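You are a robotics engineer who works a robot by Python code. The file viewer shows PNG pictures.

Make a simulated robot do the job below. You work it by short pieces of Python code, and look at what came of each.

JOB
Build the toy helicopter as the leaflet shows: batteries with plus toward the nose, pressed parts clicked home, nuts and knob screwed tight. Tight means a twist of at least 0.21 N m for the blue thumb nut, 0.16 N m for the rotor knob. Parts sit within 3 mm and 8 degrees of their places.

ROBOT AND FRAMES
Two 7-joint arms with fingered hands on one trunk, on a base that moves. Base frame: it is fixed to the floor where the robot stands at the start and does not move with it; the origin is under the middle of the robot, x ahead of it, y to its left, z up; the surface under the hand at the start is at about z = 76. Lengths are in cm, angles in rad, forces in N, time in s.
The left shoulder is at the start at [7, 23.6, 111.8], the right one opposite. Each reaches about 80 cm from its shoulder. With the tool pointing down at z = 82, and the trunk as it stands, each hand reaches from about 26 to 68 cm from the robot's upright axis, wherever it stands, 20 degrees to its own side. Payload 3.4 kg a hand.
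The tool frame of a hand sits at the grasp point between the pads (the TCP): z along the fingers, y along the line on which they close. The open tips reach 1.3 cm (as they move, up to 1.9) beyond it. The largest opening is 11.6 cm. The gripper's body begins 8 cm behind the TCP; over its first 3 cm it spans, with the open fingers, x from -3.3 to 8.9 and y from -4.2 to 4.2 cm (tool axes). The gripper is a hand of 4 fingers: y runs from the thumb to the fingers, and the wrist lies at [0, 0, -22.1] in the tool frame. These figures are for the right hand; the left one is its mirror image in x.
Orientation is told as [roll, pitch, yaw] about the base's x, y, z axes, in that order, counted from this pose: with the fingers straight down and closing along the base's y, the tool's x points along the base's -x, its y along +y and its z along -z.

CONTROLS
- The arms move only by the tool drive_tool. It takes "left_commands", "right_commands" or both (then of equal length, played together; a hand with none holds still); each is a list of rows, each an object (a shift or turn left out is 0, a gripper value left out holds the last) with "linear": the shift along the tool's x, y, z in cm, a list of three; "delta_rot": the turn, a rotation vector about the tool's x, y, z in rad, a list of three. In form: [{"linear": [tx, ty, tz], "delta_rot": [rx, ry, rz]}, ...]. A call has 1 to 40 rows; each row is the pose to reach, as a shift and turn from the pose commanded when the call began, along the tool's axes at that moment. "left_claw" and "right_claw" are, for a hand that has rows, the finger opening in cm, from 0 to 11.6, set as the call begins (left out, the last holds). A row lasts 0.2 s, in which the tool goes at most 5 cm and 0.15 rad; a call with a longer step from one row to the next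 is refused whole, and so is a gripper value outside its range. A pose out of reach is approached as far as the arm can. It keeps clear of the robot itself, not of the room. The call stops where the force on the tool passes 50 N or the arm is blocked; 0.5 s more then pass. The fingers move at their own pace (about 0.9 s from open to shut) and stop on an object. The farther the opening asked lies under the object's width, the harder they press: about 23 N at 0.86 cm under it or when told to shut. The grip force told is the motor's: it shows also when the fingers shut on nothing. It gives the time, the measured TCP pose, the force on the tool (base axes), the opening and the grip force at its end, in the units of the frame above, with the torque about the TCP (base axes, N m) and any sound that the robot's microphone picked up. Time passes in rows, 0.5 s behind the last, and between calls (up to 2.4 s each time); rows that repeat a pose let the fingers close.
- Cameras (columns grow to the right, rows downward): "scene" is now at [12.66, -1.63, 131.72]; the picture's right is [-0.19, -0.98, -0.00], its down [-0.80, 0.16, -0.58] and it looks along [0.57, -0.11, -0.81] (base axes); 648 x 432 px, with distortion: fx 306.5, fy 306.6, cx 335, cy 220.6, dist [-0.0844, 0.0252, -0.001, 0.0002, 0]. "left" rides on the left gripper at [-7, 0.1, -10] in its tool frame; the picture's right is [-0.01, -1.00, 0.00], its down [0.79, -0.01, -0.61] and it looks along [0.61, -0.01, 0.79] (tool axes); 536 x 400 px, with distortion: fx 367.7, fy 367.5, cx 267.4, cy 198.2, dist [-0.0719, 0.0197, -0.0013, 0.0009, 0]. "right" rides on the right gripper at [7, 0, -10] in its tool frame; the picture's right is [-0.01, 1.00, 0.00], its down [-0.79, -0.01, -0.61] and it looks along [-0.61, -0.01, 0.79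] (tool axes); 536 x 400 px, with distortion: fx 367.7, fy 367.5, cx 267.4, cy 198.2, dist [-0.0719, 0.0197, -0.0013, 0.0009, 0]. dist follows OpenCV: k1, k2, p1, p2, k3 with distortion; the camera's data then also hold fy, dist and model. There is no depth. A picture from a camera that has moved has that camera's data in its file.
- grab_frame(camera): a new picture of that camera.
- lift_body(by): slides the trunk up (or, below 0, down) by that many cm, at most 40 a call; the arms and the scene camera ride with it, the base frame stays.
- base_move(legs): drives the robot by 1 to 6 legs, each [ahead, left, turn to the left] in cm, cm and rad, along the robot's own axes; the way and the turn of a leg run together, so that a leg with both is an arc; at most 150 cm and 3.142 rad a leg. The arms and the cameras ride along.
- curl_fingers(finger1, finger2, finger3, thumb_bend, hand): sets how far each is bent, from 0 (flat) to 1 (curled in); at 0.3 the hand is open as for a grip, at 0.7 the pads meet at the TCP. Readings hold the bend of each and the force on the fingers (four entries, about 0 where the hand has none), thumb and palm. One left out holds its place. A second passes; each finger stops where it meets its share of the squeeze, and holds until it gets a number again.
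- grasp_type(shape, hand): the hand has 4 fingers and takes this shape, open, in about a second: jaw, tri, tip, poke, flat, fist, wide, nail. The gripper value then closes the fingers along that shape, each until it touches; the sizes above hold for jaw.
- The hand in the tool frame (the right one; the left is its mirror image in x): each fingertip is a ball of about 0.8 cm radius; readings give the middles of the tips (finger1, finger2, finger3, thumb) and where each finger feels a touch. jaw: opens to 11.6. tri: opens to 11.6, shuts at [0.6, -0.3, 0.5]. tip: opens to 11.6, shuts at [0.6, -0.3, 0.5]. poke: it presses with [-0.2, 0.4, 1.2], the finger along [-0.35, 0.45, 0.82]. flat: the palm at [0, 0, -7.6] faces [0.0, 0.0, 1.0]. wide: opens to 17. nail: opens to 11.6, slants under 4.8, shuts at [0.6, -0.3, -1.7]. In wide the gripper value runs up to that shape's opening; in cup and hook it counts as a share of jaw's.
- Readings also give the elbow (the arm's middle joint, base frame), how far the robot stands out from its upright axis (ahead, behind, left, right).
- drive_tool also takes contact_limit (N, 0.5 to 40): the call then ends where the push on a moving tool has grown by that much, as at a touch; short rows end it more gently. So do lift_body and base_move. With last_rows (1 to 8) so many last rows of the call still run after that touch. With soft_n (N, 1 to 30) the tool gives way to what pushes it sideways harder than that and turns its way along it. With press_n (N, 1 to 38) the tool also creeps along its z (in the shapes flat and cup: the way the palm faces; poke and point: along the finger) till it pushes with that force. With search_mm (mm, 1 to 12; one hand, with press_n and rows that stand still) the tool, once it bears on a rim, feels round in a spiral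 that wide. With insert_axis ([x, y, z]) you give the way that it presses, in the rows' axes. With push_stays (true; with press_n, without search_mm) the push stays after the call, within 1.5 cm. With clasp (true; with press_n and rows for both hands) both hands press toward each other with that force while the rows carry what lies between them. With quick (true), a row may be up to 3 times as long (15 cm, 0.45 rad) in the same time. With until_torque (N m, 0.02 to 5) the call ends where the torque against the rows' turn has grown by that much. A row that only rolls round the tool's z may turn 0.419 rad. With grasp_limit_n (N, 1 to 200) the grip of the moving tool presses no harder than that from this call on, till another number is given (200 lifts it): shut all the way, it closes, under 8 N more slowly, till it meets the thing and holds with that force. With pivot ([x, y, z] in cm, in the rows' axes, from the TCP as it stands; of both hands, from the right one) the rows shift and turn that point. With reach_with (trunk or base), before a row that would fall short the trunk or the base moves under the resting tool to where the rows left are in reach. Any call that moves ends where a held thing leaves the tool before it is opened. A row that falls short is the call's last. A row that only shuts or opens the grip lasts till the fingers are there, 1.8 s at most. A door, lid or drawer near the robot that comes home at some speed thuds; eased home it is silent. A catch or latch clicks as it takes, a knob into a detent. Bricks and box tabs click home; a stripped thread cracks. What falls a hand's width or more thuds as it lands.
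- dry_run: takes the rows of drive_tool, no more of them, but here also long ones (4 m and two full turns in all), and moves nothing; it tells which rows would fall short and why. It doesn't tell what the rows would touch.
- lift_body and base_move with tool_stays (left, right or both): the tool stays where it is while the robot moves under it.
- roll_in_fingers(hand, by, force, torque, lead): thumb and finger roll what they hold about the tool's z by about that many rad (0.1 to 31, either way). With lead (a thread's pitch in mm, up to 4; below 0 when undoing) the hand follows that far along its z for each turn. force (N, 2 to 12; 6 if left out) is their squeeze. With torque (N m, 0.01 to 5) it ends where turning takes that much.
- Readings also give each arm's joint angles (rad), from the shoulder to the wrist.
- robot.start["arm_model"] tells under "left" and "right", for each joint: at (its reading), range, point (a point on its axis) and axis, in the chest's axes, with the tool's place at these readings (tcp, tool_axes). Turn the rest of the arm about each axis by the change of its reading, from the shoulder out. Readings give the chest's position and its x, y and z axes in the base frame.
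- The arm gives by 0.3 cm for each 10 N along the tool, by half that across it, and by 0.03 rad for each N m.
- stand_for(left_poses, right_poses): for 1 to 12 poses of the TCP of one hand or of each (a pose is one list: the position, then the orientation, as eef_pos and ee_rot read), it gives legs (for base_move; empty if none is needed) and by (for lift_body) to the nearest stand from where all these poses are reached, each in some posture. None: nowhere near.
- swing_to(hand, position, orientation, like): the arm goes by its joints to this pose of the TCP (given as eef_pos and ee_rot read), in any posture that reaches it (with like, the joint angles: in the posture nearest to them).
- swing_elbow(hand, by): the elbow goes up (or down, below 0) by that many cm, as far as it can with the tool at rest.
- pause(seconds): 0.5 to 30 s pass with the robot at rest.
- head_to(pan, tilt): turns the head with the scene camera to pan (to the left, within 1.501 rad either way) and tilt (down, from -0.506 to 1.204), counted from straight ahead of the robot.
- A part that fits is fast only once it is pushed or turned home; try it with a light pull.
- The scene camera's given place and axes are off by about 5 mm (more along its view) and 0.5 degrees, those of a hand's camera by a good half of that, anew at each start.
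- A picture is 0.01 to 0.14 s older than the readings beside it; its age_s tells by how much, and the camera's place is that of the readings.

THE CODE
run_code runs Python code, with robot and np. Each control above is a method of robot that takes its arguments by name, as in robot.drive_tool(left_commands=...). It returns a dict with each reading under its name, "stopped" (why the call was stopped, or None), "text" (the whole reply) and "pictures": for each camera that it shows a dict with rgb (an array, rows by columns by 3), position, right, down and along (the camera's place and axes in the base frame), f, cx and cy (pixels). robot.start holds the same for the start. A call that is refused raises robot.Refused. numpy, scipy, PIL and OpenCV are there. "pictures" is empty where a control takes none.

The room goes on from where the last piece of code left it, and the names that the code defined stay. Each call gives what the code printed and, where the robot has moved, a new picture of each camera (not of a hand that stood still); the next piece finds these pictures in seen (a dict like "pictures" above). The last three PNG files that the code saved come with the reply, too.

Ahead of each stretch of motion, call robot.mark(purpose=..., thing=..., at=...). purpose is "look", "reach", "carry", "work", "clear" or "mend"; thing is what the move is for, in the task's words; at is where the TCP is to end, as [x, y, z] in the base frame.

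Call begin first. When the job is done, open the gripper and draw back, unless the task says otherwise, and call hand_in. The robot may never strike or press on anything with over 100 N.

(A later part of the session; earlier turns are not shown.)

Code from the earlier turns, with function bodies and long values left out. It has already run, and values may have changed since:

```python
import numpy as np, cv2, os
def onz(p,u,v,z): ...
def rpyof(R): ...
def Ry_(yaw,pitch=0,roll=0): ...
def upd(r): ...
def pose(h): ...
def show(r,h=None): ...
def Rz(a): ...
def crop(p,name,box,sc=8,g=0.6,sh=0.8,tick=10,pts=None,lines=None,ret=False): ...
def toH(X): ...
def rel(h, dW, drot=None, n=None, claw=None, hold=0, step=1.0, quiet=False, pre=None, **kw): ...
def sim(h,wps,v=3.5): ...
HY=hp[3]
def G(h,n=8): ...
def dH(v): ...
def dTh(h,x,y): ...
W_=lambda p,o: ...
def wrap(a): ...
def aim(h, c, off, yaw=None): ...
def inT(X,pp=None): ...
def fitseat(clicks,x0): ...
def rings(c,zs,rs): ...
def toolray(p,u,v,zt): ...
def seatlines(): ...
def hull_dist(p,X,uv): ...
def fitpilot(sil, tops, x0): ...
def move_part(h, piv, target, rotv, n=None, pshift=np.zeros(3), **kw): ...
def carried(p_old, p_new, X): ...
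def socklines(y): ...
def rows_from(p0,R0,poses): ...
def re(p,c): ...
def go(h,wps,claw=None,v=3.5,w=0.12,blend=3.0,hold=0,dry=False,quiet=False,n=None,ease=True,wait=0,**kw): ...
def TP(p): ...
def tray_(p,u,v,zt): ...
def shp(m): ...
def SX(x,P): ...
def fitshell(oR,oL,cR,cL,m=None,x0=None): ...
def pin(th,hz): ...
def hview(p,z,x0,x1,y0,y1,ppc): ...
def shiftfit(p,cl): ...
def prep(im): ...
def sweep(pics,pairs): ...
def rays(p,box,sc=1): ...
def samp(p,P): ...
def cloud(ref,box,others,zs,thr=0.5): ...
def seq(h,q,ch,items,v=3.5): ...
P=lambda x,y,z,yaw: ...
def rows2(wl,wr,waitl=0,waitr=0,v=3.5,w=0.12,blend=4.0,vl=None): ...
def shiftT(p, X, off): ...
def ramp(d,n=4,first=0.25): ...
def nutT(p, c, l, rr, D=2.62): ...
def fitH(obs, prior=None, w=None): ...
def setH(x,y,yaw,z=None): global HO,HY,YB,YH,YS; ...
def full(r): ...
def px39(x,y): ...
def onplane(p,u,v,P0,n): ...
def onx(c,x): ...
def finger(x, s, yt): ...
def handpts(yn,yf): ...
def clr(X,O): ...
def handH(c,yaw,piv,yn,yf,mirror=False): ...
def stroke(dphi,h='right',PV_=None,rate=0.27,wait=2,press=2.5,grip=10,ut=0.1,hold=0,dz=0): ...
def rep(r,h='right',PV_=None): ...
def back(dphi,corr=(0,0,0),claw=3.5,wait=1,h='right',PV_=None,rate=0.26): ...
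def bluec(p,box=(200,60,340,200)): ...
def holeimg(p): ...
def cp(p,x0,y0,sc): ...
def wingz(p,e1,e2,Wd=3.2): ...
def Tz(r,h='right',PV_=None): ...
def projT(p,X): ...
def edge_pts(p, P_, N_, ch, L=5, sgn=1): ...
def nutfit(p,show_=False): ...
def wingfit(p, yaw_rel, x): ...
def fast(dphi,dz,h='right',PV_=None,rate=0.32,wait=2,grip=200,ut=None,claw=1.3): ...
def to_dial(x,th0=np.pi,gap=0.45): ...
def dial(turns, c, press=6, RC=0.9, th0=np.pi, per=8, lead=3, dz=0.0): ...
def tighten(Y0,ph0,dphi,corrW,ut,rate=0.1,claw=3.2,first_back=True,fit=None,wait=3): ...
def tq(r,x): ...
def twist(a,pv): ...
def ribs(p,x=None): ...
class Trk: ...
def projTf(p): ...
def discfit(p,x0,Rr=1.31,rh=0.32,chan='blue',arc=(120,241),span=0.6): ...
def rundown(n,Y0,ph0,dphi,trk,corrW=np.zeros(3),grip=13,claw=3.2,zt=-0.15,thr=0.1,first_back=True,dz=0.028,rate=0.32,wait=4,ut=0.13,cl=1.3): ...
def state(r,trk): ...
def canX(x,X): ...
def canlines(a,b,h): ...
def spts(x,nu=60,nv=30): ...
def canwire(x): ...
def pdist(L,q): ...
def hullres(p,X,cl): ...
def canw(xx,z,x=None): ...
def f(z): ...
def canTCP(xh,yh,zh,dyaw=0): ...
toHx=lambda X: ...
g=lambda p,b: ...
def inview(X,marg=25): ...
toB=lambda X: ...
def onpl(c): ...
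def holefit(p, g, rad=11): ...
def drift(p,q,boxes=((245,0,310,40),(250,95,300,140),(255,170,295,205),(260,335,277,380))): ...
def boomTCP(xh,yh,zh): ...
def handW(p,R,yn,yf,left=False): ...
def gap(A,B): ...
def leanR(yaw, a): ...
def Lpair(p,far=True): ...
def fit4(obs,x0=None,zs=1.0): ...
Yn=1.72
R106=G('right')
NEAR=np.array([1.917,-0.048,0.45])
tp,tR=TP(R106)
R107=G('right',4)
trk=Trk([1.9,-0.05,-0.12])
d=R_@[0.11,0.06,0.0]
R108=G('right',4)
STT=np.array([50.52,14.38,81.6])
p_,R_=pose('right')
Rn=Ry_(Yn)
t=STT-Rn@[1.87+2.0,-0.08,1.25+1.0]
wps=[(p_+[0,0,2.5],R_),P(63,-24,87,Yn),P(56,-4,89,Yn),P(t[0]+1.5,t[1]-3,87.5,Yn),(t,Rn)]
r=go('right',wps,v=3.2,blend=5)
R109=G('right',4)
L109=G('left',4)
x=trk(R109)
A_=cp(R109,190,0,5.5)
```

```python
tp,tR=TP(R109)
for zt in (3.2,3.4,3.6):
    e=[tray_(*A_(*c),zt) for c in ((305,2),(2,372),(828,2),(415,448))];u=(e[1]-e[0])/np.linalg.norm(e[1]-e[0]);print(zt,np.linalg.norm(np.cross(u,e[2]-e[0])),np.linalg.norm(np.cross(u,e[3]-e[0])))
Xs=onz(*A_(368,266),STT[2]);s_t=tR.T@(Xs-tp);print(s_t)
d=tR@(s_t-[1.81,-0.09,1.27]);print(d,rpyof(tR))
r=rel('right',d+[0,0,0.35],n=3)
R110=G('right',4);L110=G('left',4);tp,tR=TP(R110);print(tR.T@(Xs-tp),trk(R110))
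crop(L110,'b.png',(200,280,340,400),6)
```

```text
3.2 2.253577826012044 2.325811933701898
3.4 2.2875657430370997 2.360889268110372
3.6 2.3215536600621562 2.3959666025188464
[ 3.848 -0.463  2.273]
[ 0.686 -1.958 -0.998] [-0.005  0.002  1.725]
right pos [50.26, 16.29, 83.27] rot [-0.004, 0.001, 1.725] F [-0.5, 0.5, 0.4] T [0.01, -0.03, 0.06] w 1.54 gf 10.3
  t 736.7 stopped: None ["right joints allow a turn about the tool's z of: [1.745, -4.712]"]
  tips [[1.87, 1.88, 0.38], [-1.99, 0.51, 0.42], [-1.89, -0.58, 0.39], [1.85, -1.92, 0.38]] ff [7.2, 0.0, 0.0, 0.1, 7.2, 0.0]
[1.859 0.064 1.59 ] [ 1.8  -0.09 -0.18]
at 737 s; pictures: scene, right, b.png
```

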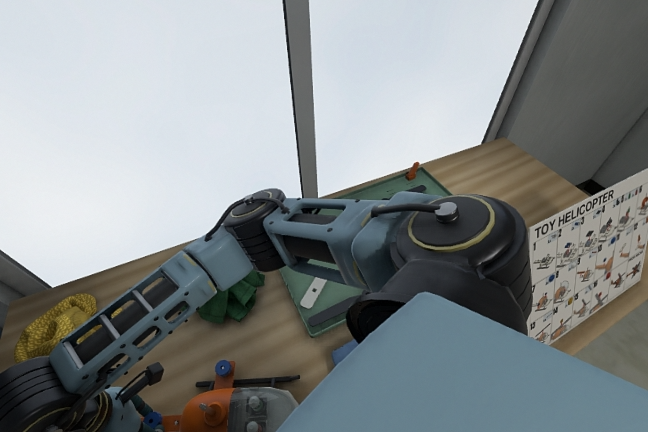

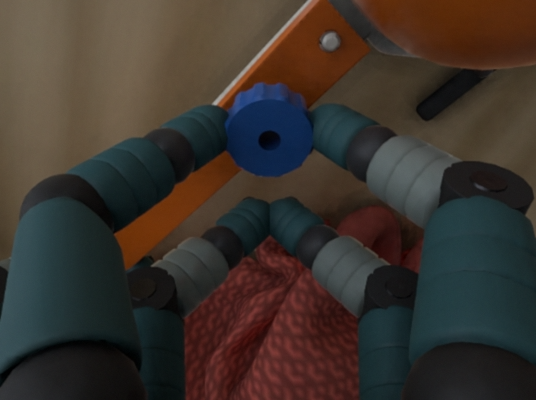

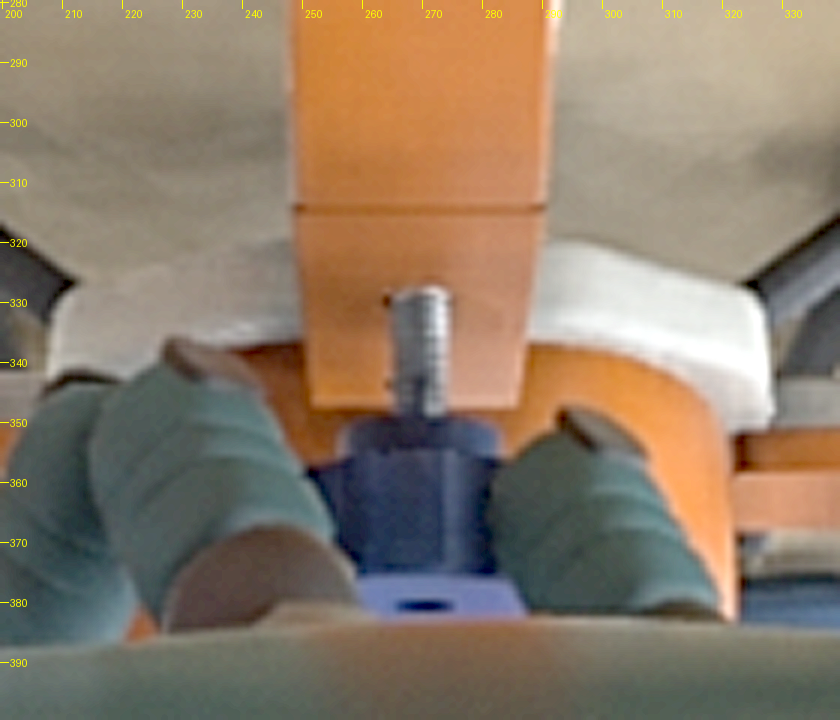

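```python
crop(R110,'a.png',(295,0,375,80),10)
for zt in (2.6,2.8):
    pin=tray_(R110,330.7,42.3,zt);nt=tR.T@Rz(HY)[:,0];print(zt,pin-2.877*nt-[1.8,-0.09,0],nt)
```

```text
2.6 [0.062 0.069 2.603] [ 0.718  0.696 -0.001]
2.8 [0.012 0.102 2.803] [ 0.718  0.696 -0.001]
at 737 s; pictures: a.png
```

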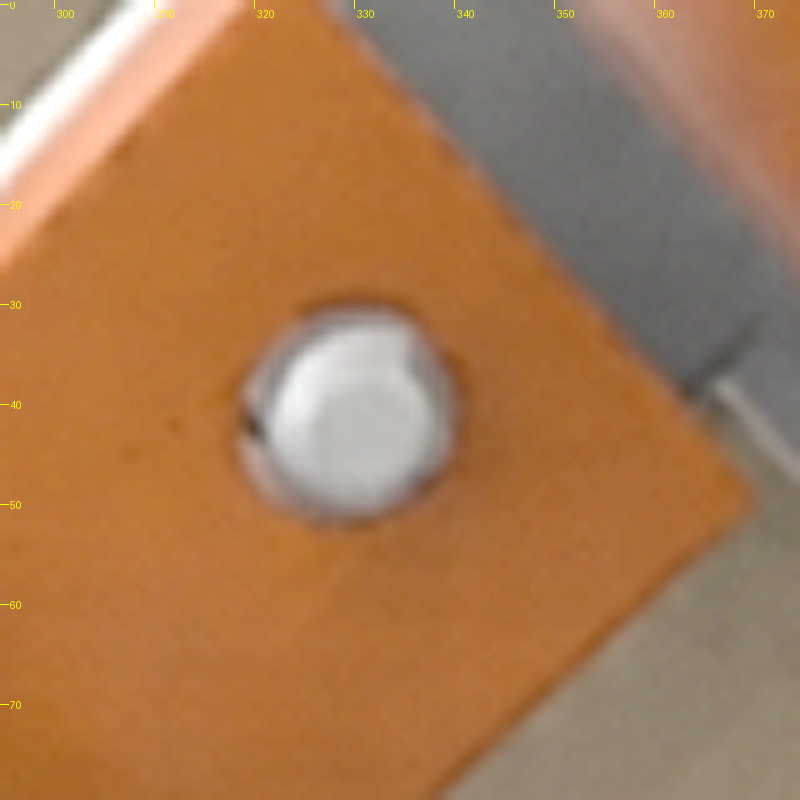

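```python
p_,R_=pose('right');d=R_@[0.04,0.07,0]
r=rel('right',d+[0,0,-1.5],n=6,pre=d,contact_limit=3.5)
R111=G('right',4);L111=G('left',4);tp,tR=TP(R111);print(tR.T@(Xs-tp),trk(R111),r['left_force'])
crop(L111,'b.png',(200,280,340,400),6);crop(R111,'a.png',(190,20,370,200),5)
```

```text
right pos [50.34, 16.27, 82.19] rot [-0.004, 0.003, 1.725] F [0.4, 0.5, 0.6] T [0.01, 0.01, 0.02] w 1.59 gf 9.8
  t 738.8 stopped: stopped in row 7 (right hand): the force on the tool changed by as much as was asked; the commanded pose now lies on the row's line, as far along as the tool got ["right joints allow a turn about the tool's z of: [1.745, -4.712]", "stopped in row 7 (right hand): the force on the tool changed by as much as was asked; the commanded pose now lies on the row's line, as far along as the tool got"]
  tips [[1.84, 1.79, 0.4], [-1.99, 0.51, 0.42], [-1.89, -0.58, 0.39], [1.85, -1.92, 0.38]] ff [8.6, 0.0, 0.0, 0.1, 8.5, 0.0]
[ 1.86  -0.075  0.595] [ 1.796 -0.1   -0.21 ] [-0.4, 0.1, 0.1]
at 739 s; pictures: scene, right, b.png, a.png
```

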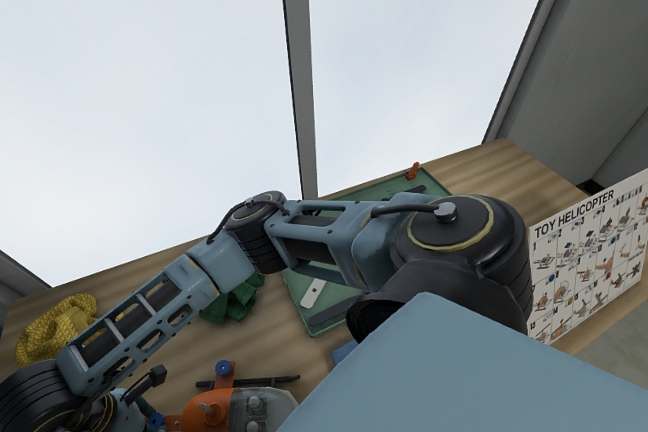

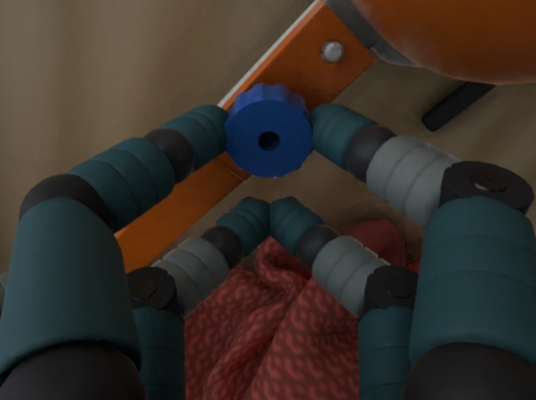

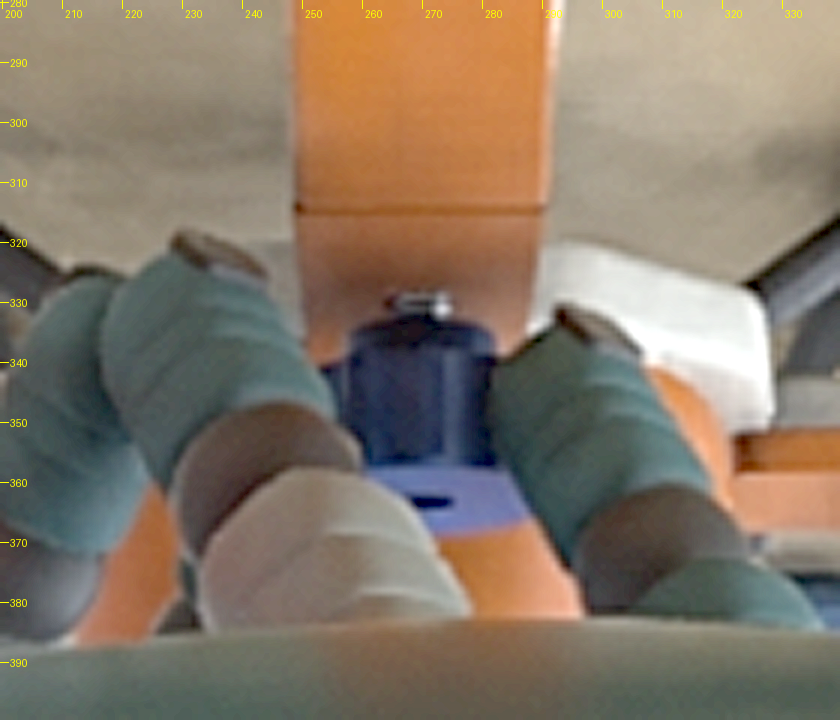

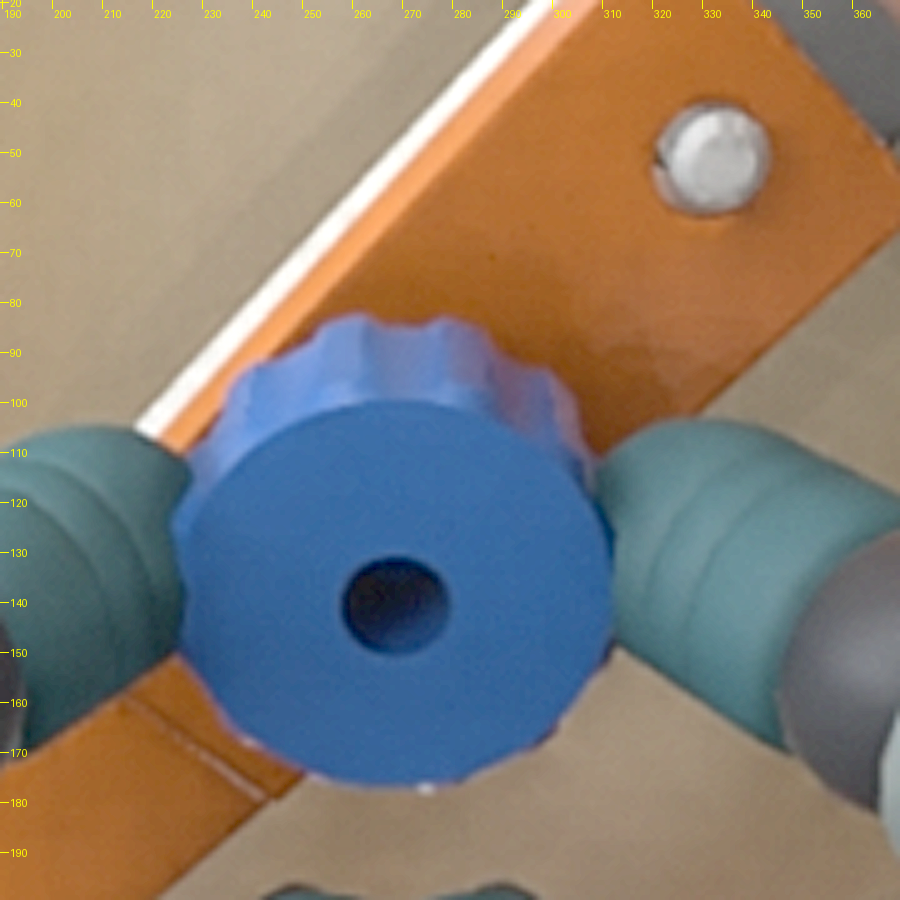

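```python
robot.mark(purpose='work',thing='blue thumb nut (tail)',at=[float(v) for v in pose('right')[0]-[0,0,0.5]])
PV=np.array([1.82,-0.09,0.5])
r=stroke(1.52,rate=0.148,wait=3,press=5,grip=15,ut=0.15);show(r);p,x=state(r,trk)
L112=G('left',4);crop(L112,'b.png',(200,280,340,400),6);crop(p,'a.png',(170,20,370,200),4.5)
```

```text
left pos [58.42, 25.7, 80.01] rot [-0.004, 0.25, 0.952] F [-0.1, 0.0, -0.2] T [0.01, 0.0, 0.0] w 0.03 gf 12.6
right pos [52.34, 14.93, 82.04] rot [0.003, -0.002, 0.204] F [-1.8, 1.2, 4.5] T [0.0, 0.12, 0.01] w 1.62 gf 14.8
  t 742.1 stopped: None ["right joints allow a turn about the tool's z of: [0.349, -6.109]"]
t 742.1 yaw 0.203 nut [ 1.8  -0.08 -0.24] rib -0.254 T 0.039 F None ff 14.0 touch [[1.86, 1.29, 0.4], [1.77, -1.34, 0.29]] L None 0.0  []
at 742 s; pictures: scene, right, b.png, a.png
```

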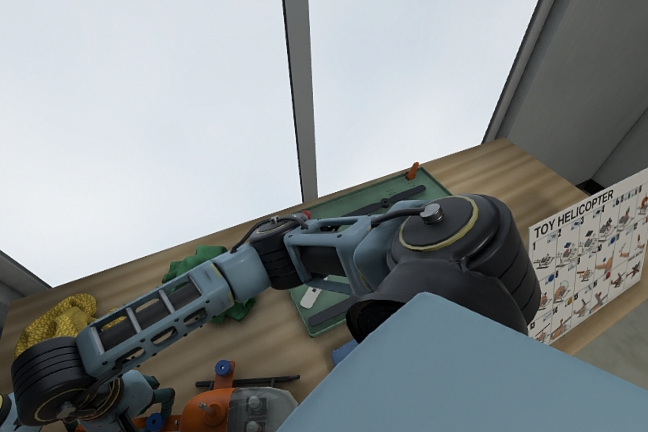

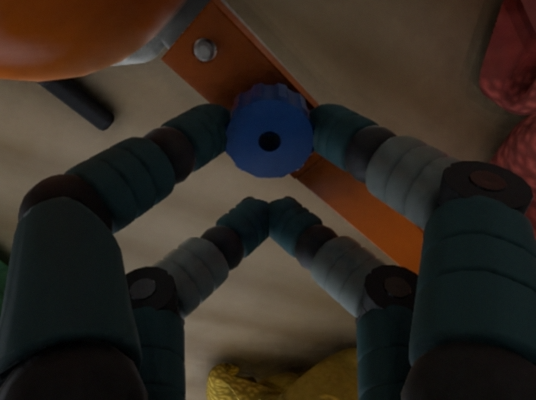

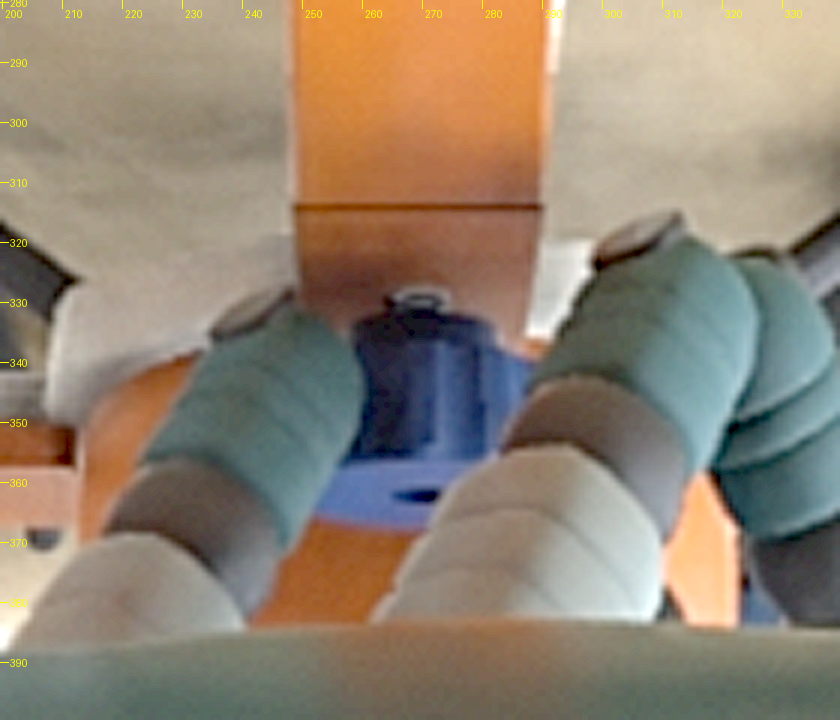

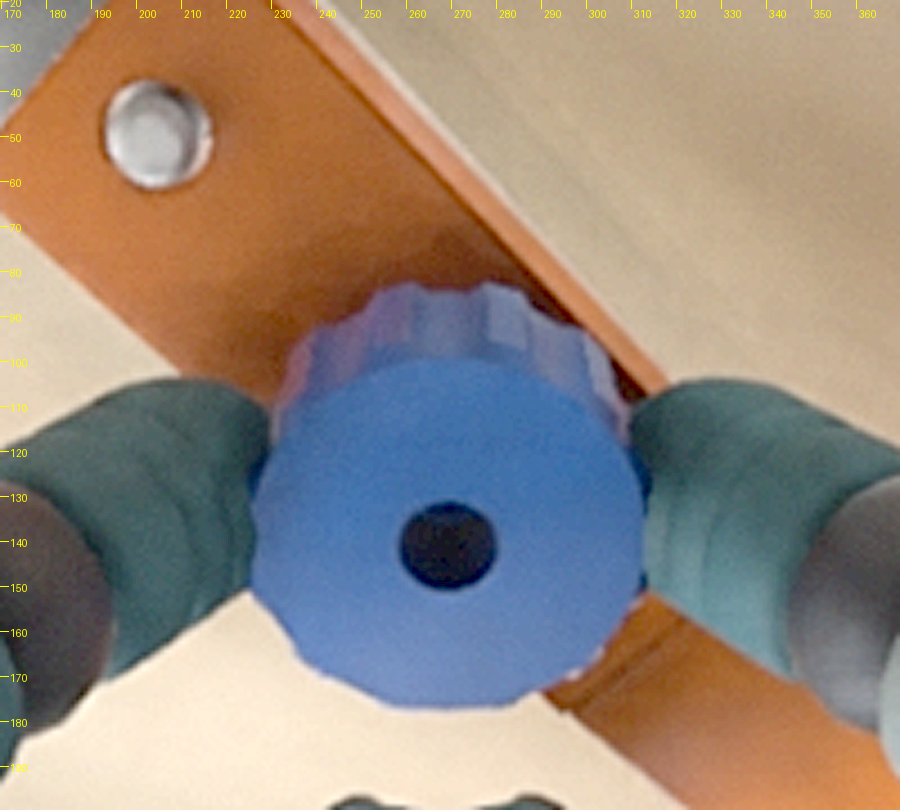

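```python
PV=np.array([1.92,-0.08,0.5]);p_,R_=pose('right');corrW=R_@[x[0]-PV[0],x[1]-PV[1],0]+[0,0,0.25]
trk=Trk([1.92,-0.08,-0.08])
r,corrW=rundown(6,0,1.75,1.6,trk,corrW,zt=-0.08,dz=0.022)
L113=G('left',4);crop(L113,'b.png',(200,280,340,400),6);print(r['left_force'])
```

```text
t 748 open [ 1.83 -0.13 -0.2 ] top 82.39 Tz -0.007 F [-1.3, -1.7, -0.5] ff 12.6 touch [(1.92, 0.53), (1.84, 0.51)]  []
t 753 open [ 1.94 -0.15 -0.23] top 82.25 Tz 0.071 F [-0.1, 1.1, -0.1] ff 12.4 touch [(1.91, 0.46), (1.79, 0.37)]  []
t 759 open [ 1.99 -0.13 -0.23] top 82.34 Tz 0.026 F [-0.7, 0.2, -0.6] ff 13.4 touch [(1.92, 0.5), (1.81, 0.4)]  []
t 764 open [ 1.91 -0.12 -0.23] top 82.34 Tz 0.063 F [-2.0, -1.8, 0.3] ff 13.4 touch [(1.86, 0.54), (1.78, 0.38)]  []
t 770 open [ 1.97 -0.11 -0.2 ] top 82.27 Tz -0.002 F [-1.1, -0.3, -0.1] ff 13.0 touch [(1.91, 0.5), (1.82, 0.4)]  []
t 775 open [ 1.88 -0.1  -0.2 ] top 82.29 Tz 0.033 F [-0.6, -1.0, 0.2] ff 13.2 touch [(1.85, 0.48), (1.89, 0.37)]  []
[0.6, 1.0, -0.4]
at 775 s; pictures: scene, right, b.png
```

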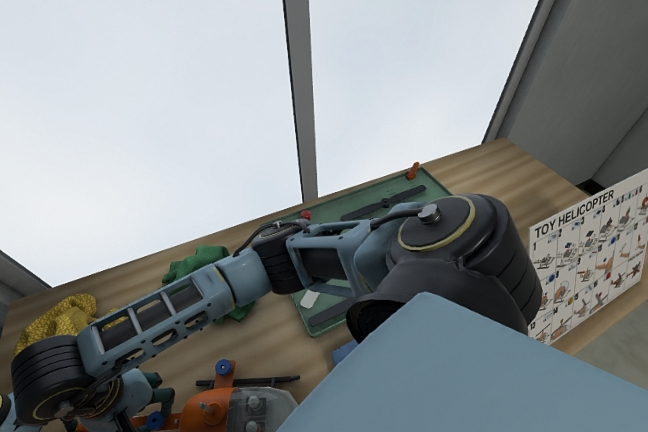

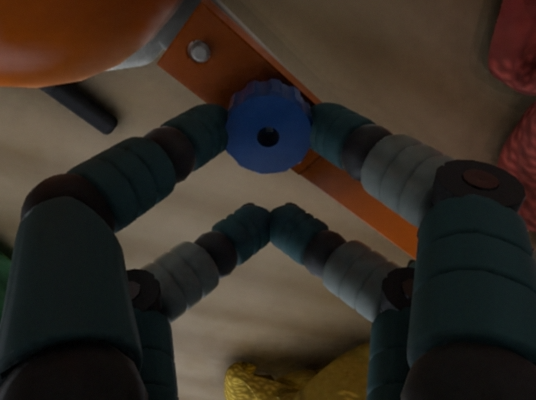

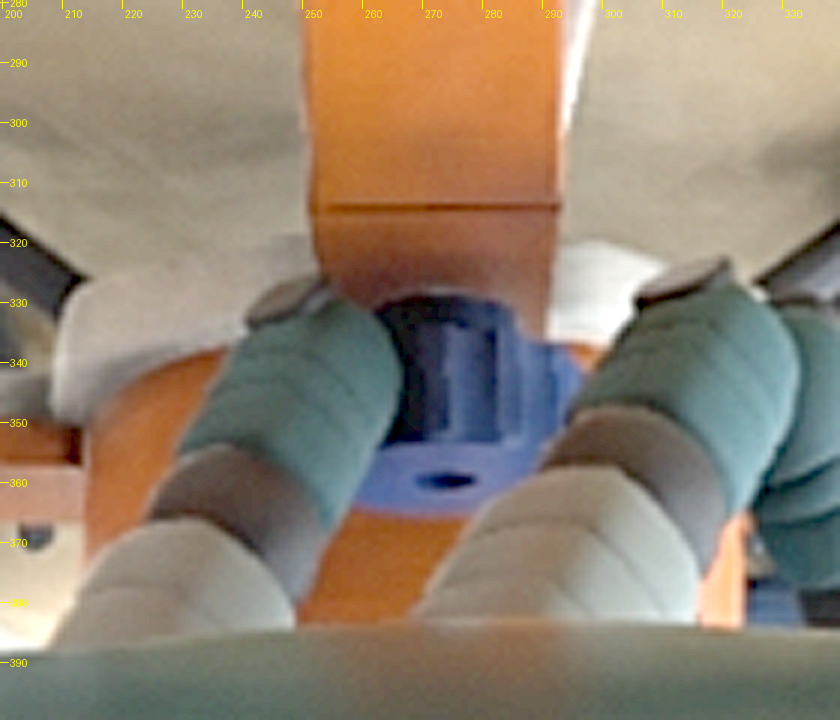

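```python
r,corrW=rundown(7,0,1.75,1.6,trk,corrW,zt=-0.12,dz=0.022)
L114=G('left',4);crop(L114,'b.png',(200,280,340,400),6);print(r['left_force'])
```

```text
t 781 open [ 2.01 -0.19 -0.18] top 82.20 Tz 0.046 F [0.9, -1.1, -0.4] ff 13.4 touch [(1.85, 0.41), (1.87, 0.39)]  []
t 786 open [ 2.06 -0.12 -0.15] top 82.31 Tz 0.032 F [0.9, 0.8, 0.1] ff 13.2 touch [(1.88, 0.48), (1.78, 0.41)]  []
t 792 open [ 1.8  -0.04 -0.14] top 82.25 Tz 0.014 F [-2.8, -0.3, -0.3] ff 13.1 touch [(1.92, 0.48), (1.76, 0.48)]  []
t 798 open [ 2.01 -0.26 -0.14] top 82.12 Tz 0.017 F [-1.3, -0.4, -0.9] ff 12.8 touch [(1.85, 0.47), (1.79, 0.46)]  []
t 804 open [ 1.81  0.01 -0.14] top 82.14 Tz 0.056 F [-4.2, -2.6, -0.8] ff 14.2 touch [(1.95, 0.53), (1.97, 0.36)]  []
t 809 open [ 1.9  -0.2  -0.11] top 82.06 Tz 0.016 F [-2.9, -0.8, 0.0] ff 13.4 touch [(1.94, 0.53), (1.85, 0.47)]  []
t 815 open [ 2.01 -0.06 -0.11] top 82.05 Tz 0.029 F [-2.1, -2.6, 0.3] ff 13.8 touch [(1.94, 0.37), (1.94, 0.46)]  []
[0.7, 1.2, -0.4]
at 815 s; pictures: scene, b.png
```

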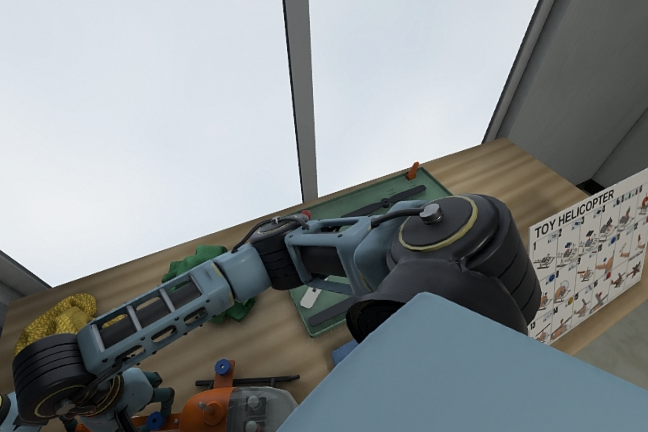

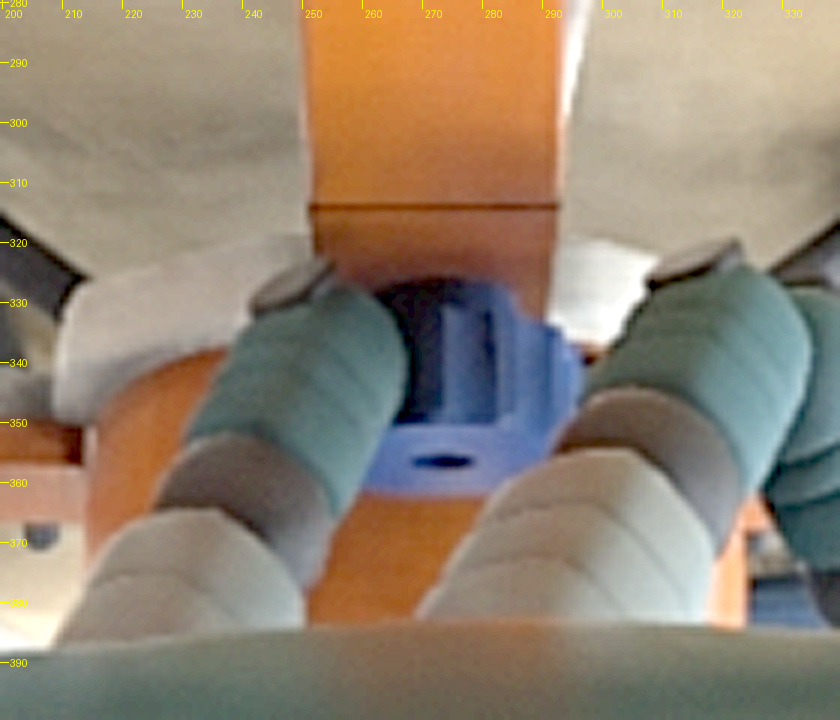

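```python
r,corrW=rundown(6,0,1.75,1.6,trk,corrW,zt=-0.1,dz=0.022)
L115=G('left',4);crop(L115,'b.png',(200,280,340,400),6);show(r);p,x=state(r,trk);crop(p,'a.png',(170,20,370,240),4)
```

```text
t 820 open [ 1.88 -0.04 -0.11] top 82.01 Tz 0.003 F [-4.2, -0.7, 0.0] ff 12.9 touch [(1.98, 0.47), (1.99, 0.39)]  []
t 826 open [ 1.9  -0.12 -0.14] top 81.98 Tz 0.066 F [-2.8, -2.3, -0.2] ff 13.5 touch [(1.86, 0.33), (1.82, 0.36)]  []
t 832 open [ 1.88 -0.06 -0.14] top 82.09 Tz -0.080 F [2.0, 0.4, 0.7] ff 12.4 touch [(1.75, 0.53), (1.91, 0.44)] stopped in row 9 (right hand): the torque grew by the amount asked; the commanded pose is now the measured one []
left pos [58.47, 25.83, 80.01] rot [-0.004, 0.249, 0.955] F [-0.1, 0.5, -0.3] T [-0.01, 0.0, 0.0] w 0.02 gf 11.9
right pos [52.75, 15.14, 81.96] rot [0.003, -0.002, 0.412] F [2.0, 0.4, 0.7] T [0.05, -0.02, -0.07] w 1.75 gf 12.6
  t 832.2 stopped: stopped in row 9 (right hand): the torque grew by the amount asked; the commanded pose is now the measured one ["right joints allow a turn about the tool's z of: [0.524, -5.934]", 'stopped in row 9 (right hand): the torque grew by the amount asked; the commanded pose is now the measured one']
t 832.2 yaw 0.412 nut [ 2.12  0.   -0.12] rib -0.004 T -0.079 F None ff 12.4 touch [[1.75, 1.37, 0.53], [1.91, -1.18, 0.44]] L None 0.0 stopped in row 9 (right hand): the torque grew by the amount asked; the commanded pose is now the measured one []
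at 832 s; pictures: scene, right, b.png, a.png
```

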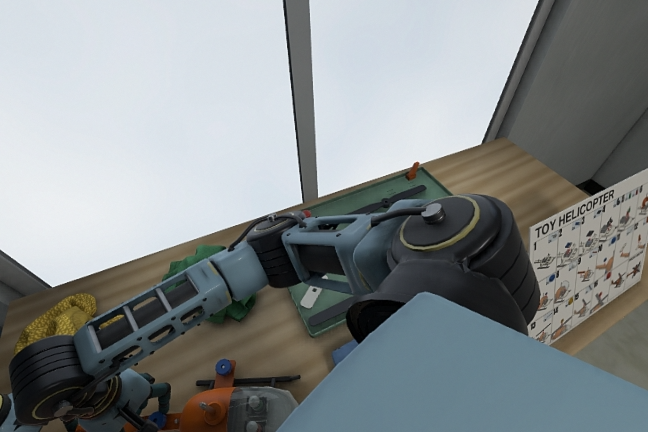

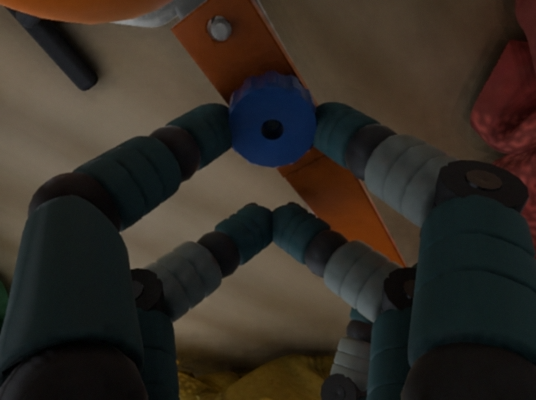

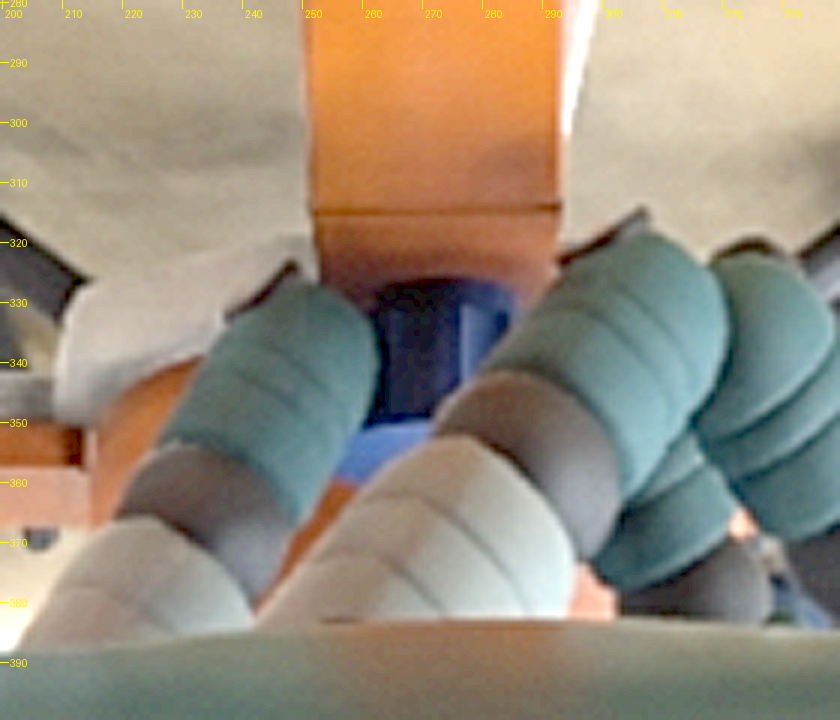

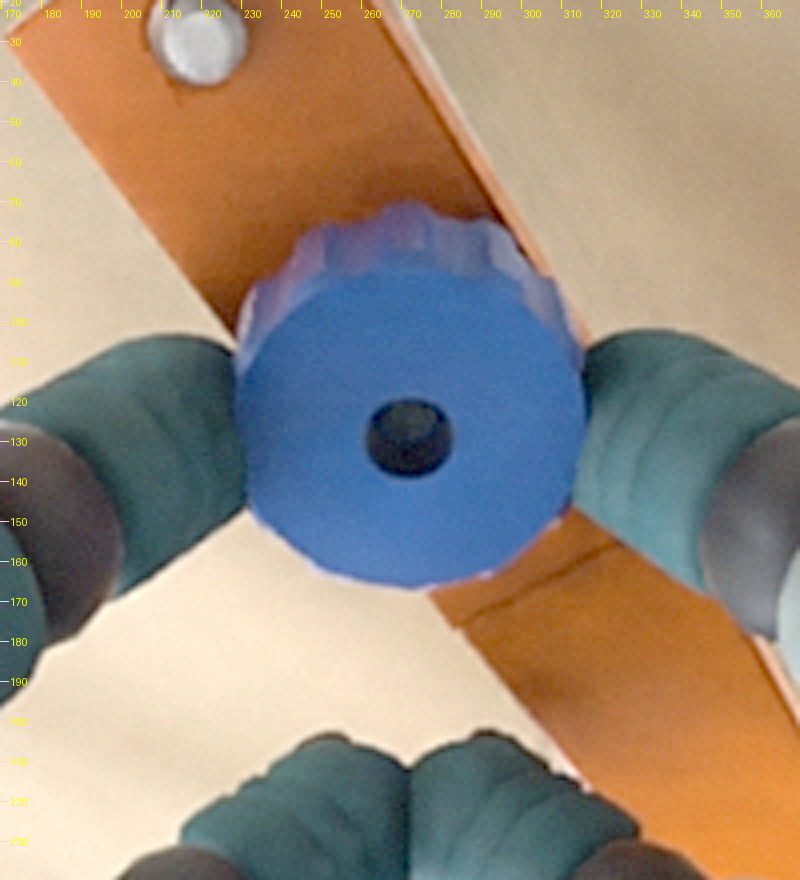

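```python
p_,R_=pose('right');cw=R_@[x[0]-PV[0],x[1]-PV[1],0]
r=back(1.15,corr=R_.T@cw,claw=3.2,rate=0.3)
p,x=state(r,trk);print(trk.raw)
```

```text
t 834.3 yaw 1.569 nut [ 1.93 -0.2  -0.12] rib 0.107 T -0.016 F None ff 0.0 touch None L None 0.03  []
[ 1.93  -0.2   -0.122]
at 834 s; pictures: scene, right
```

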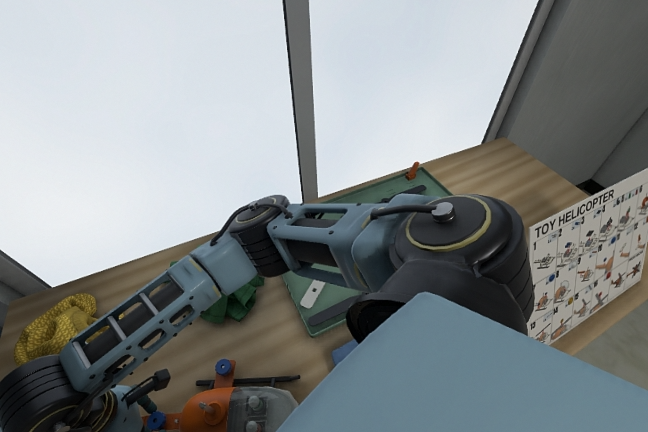

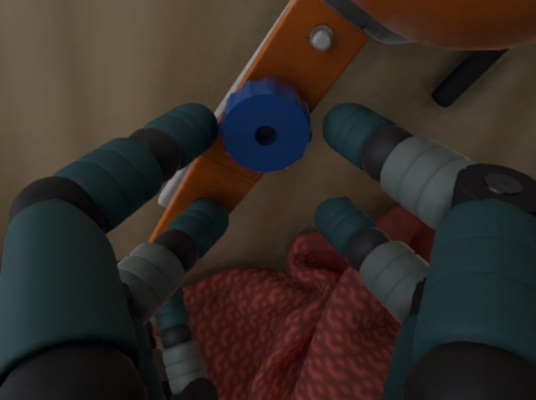

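```python
L116=G('left',8);R116=G('right',8)
crop(L116,'a.png',(160,150,390,390),4.6,g=0.7);A_=cp(L116,160,150,4.6)
crop(R116,'b.png',(140,0,380,260),4.2,g=0.7);B_=cp(R116,140,0,4.2)
```

```text
at 834 s; pictures: a.png, b.png
```

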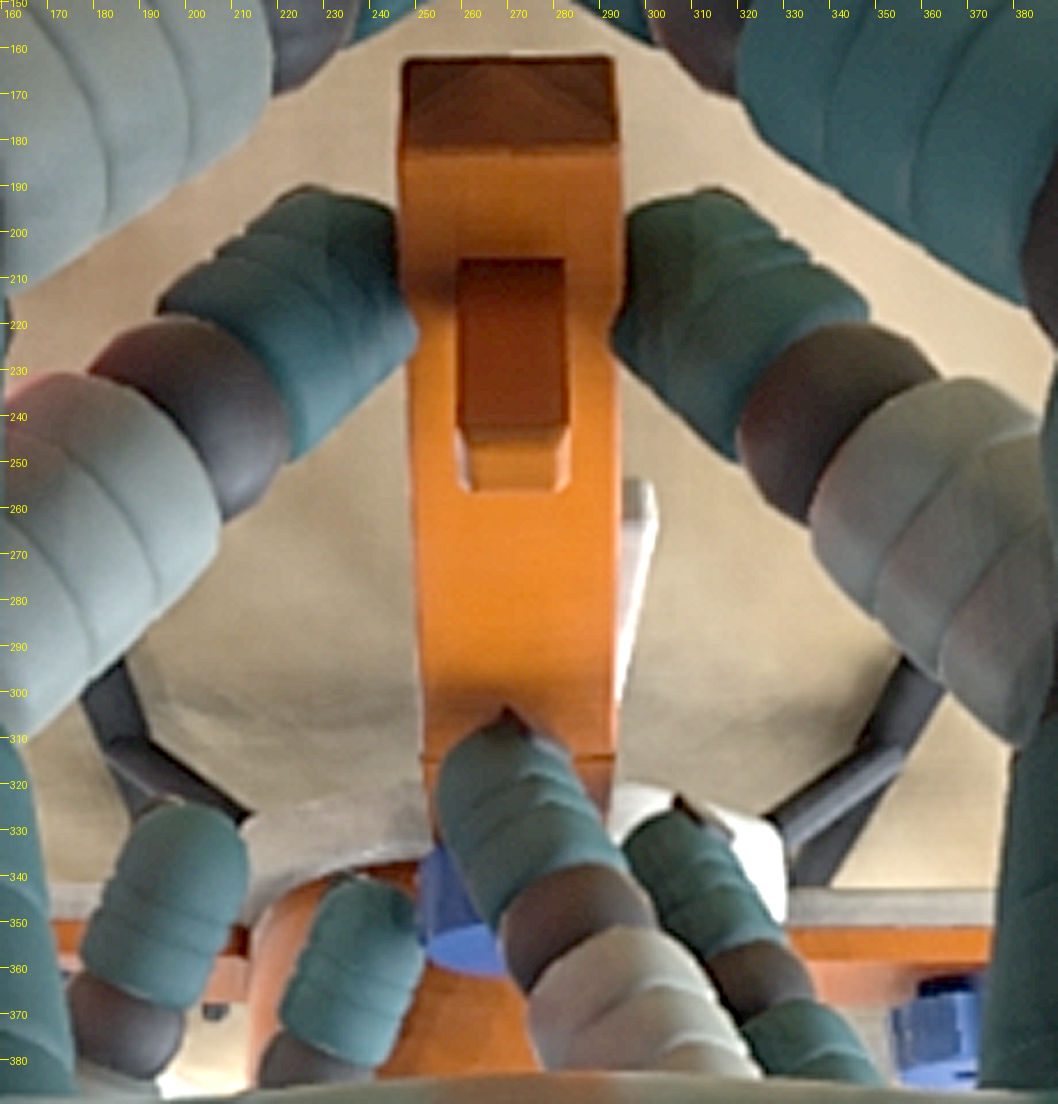

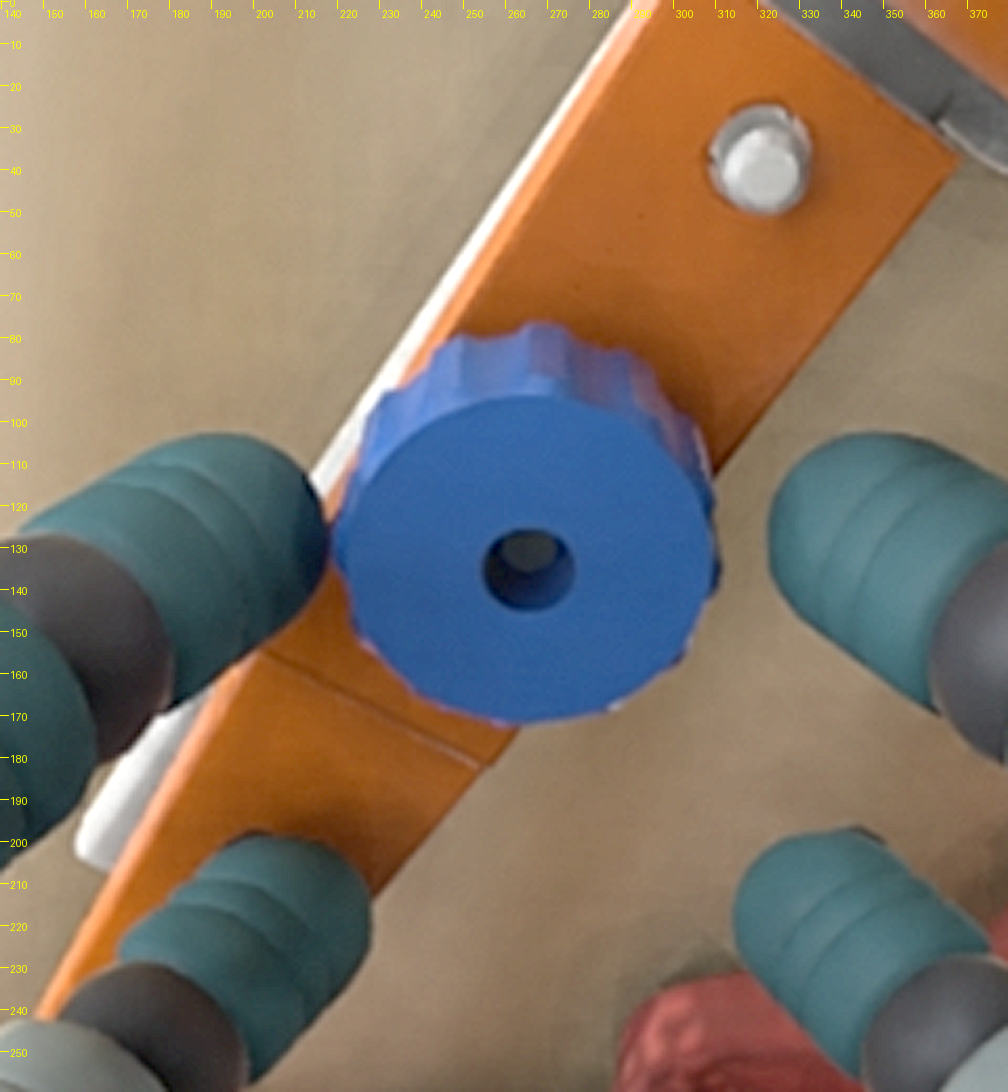

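```python
p_,R_=pose('right');d=R_@[0.0,-0.11,0]
r=rel('right',d,n=1,hold=4,claw=0,grasp_limit_n=14);p,x=state(r,trk)
def stripoff(L):
    im=L['rgb'].astype(np.float32);row=im[262:268].mean(0);w=row[:,2]-0.0*row[:,0];o=row[:,0]-row[:,2]
    print('  blue',w[240:308:2].round(0).astype(int).tolist())
yH=Rz(HY)[:,1]
robot.mark(purpose='mend',thing='tail boom (straighten)',at=[float(v) for v in pose('left')[0]+0.65*yH])
r=rel('left',0.65*yH,n=4,hold=2);print(r.get('left_mean force'),r.get('right_mean force'),tq(r,x))
L117=G('left',8);crop(L117,'a.png',(160,150,390,390),4.6,g=0.7)
```

```text
right pos [50.77, 16.22, 81.84] rot [0.003, -0.004, 1.562] F [1.0, -0.3, -0.1] T [0.02, -0.03, 0.01] w 1.65 gf 0.1
  t 835.9 stopped: None ["right joints allow a turn about the tool's z of: [1.745, -4.712]"]
  tips [[1.99, 2.06, 0.51], [-1.84, 0.58, 0.54], [-1.95, -0.89, 0.56], [1.87, -2.11, 0.51]] ff [0.0, 0.0, 0.1, 0.1, 0.2, 0.0]
t 835.9 yaw 1.564 nut [ 1.88 -0.06 -0.14] rib 0.102 T 0.005 F [0.24, 0.21, -0.19] ff 0.2 touch None L [-0.31, -0.78, -0.9] 0.04  []
left pos [59.11, 25.48, 79.76] rot [0.0, 0.251, 0.951] F [-4.0, 2.4, 0.3] T [0.03, 0.03, -0.07] w 0.02 gf 12.2
  t 837.2 stopped: None ["left joints allow a turn about the tool's z of: [2.618, -3.316]"]
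  tips [[-1.96, 0.69, 0.5], [1.95, 1.58, 0.47], [1.93, -1.25, 0.38], [-2.02, -0.29, 0.39]] ff [0.0, 13.6, 9.1, 0.0, 0.0, 0.1]
[-3.55, 1.87, 0.4] [4.13, -2.02, -0.29] -0.04665496326029264
at 837 s; pictures: scene, right, left, a.png
```

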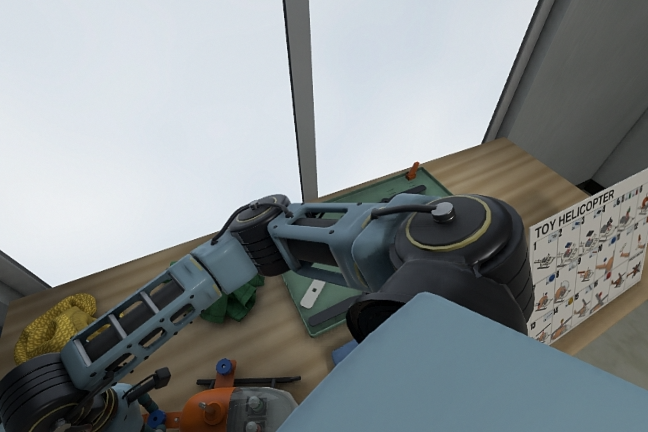

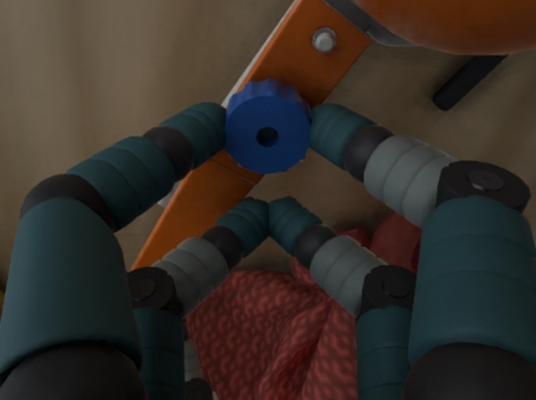

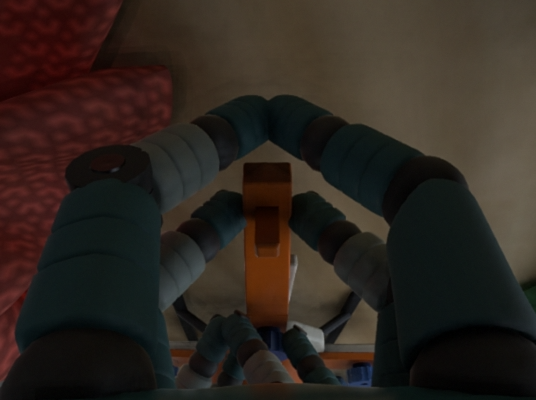

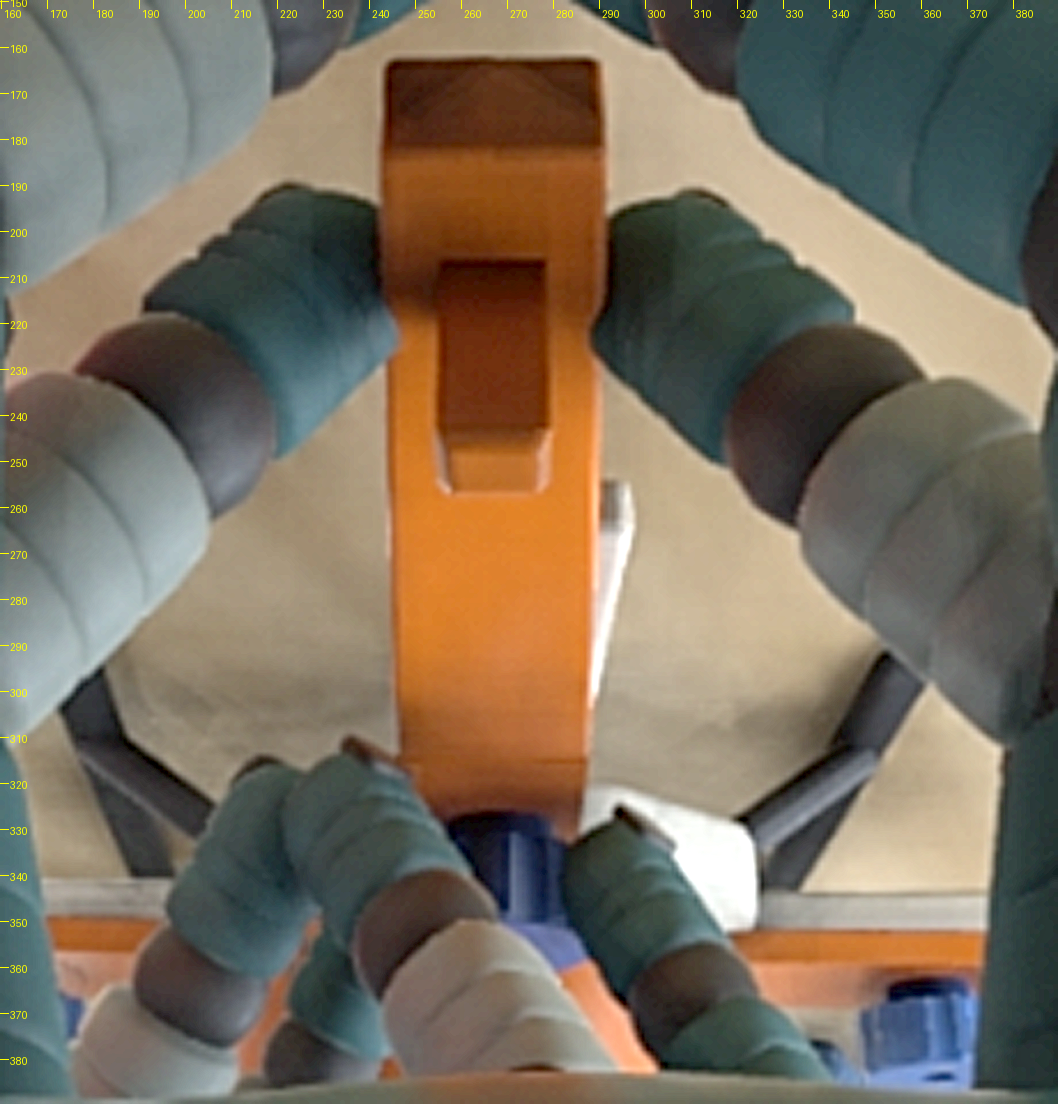

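```python
p=G('right',2);x=trk(p);print(x)
rows=[dict(delta_rot=[0,0,-a]) for a in (0.1,0.2,0.3,0.36,0.36,0.36)]
r=upd(robot.drive_tool(right_commands=rows,pivot=[float(x[0]),float(x[1]),0.4]));p,x=state(r,trk)
L118=G('left',8);crop(L118,'a.png',(200,230,350,390),6,g=0.7)
```

```text
[ 1.89  -0.14  -0.137]
t 839.0 yaw 1.923 nut [ 1.76 -0.17 -0.14] rib -0.214 T -0.172 F [5.27, -2.93, 0.04] ff 17.3 touch [[1.78, 1.26, 0.36], [1.79, -1.47, 0.37]] L [-3.82, 2.5, -0.32] -0.1  []
at 839 s; pictures: scene, right, a.png
```

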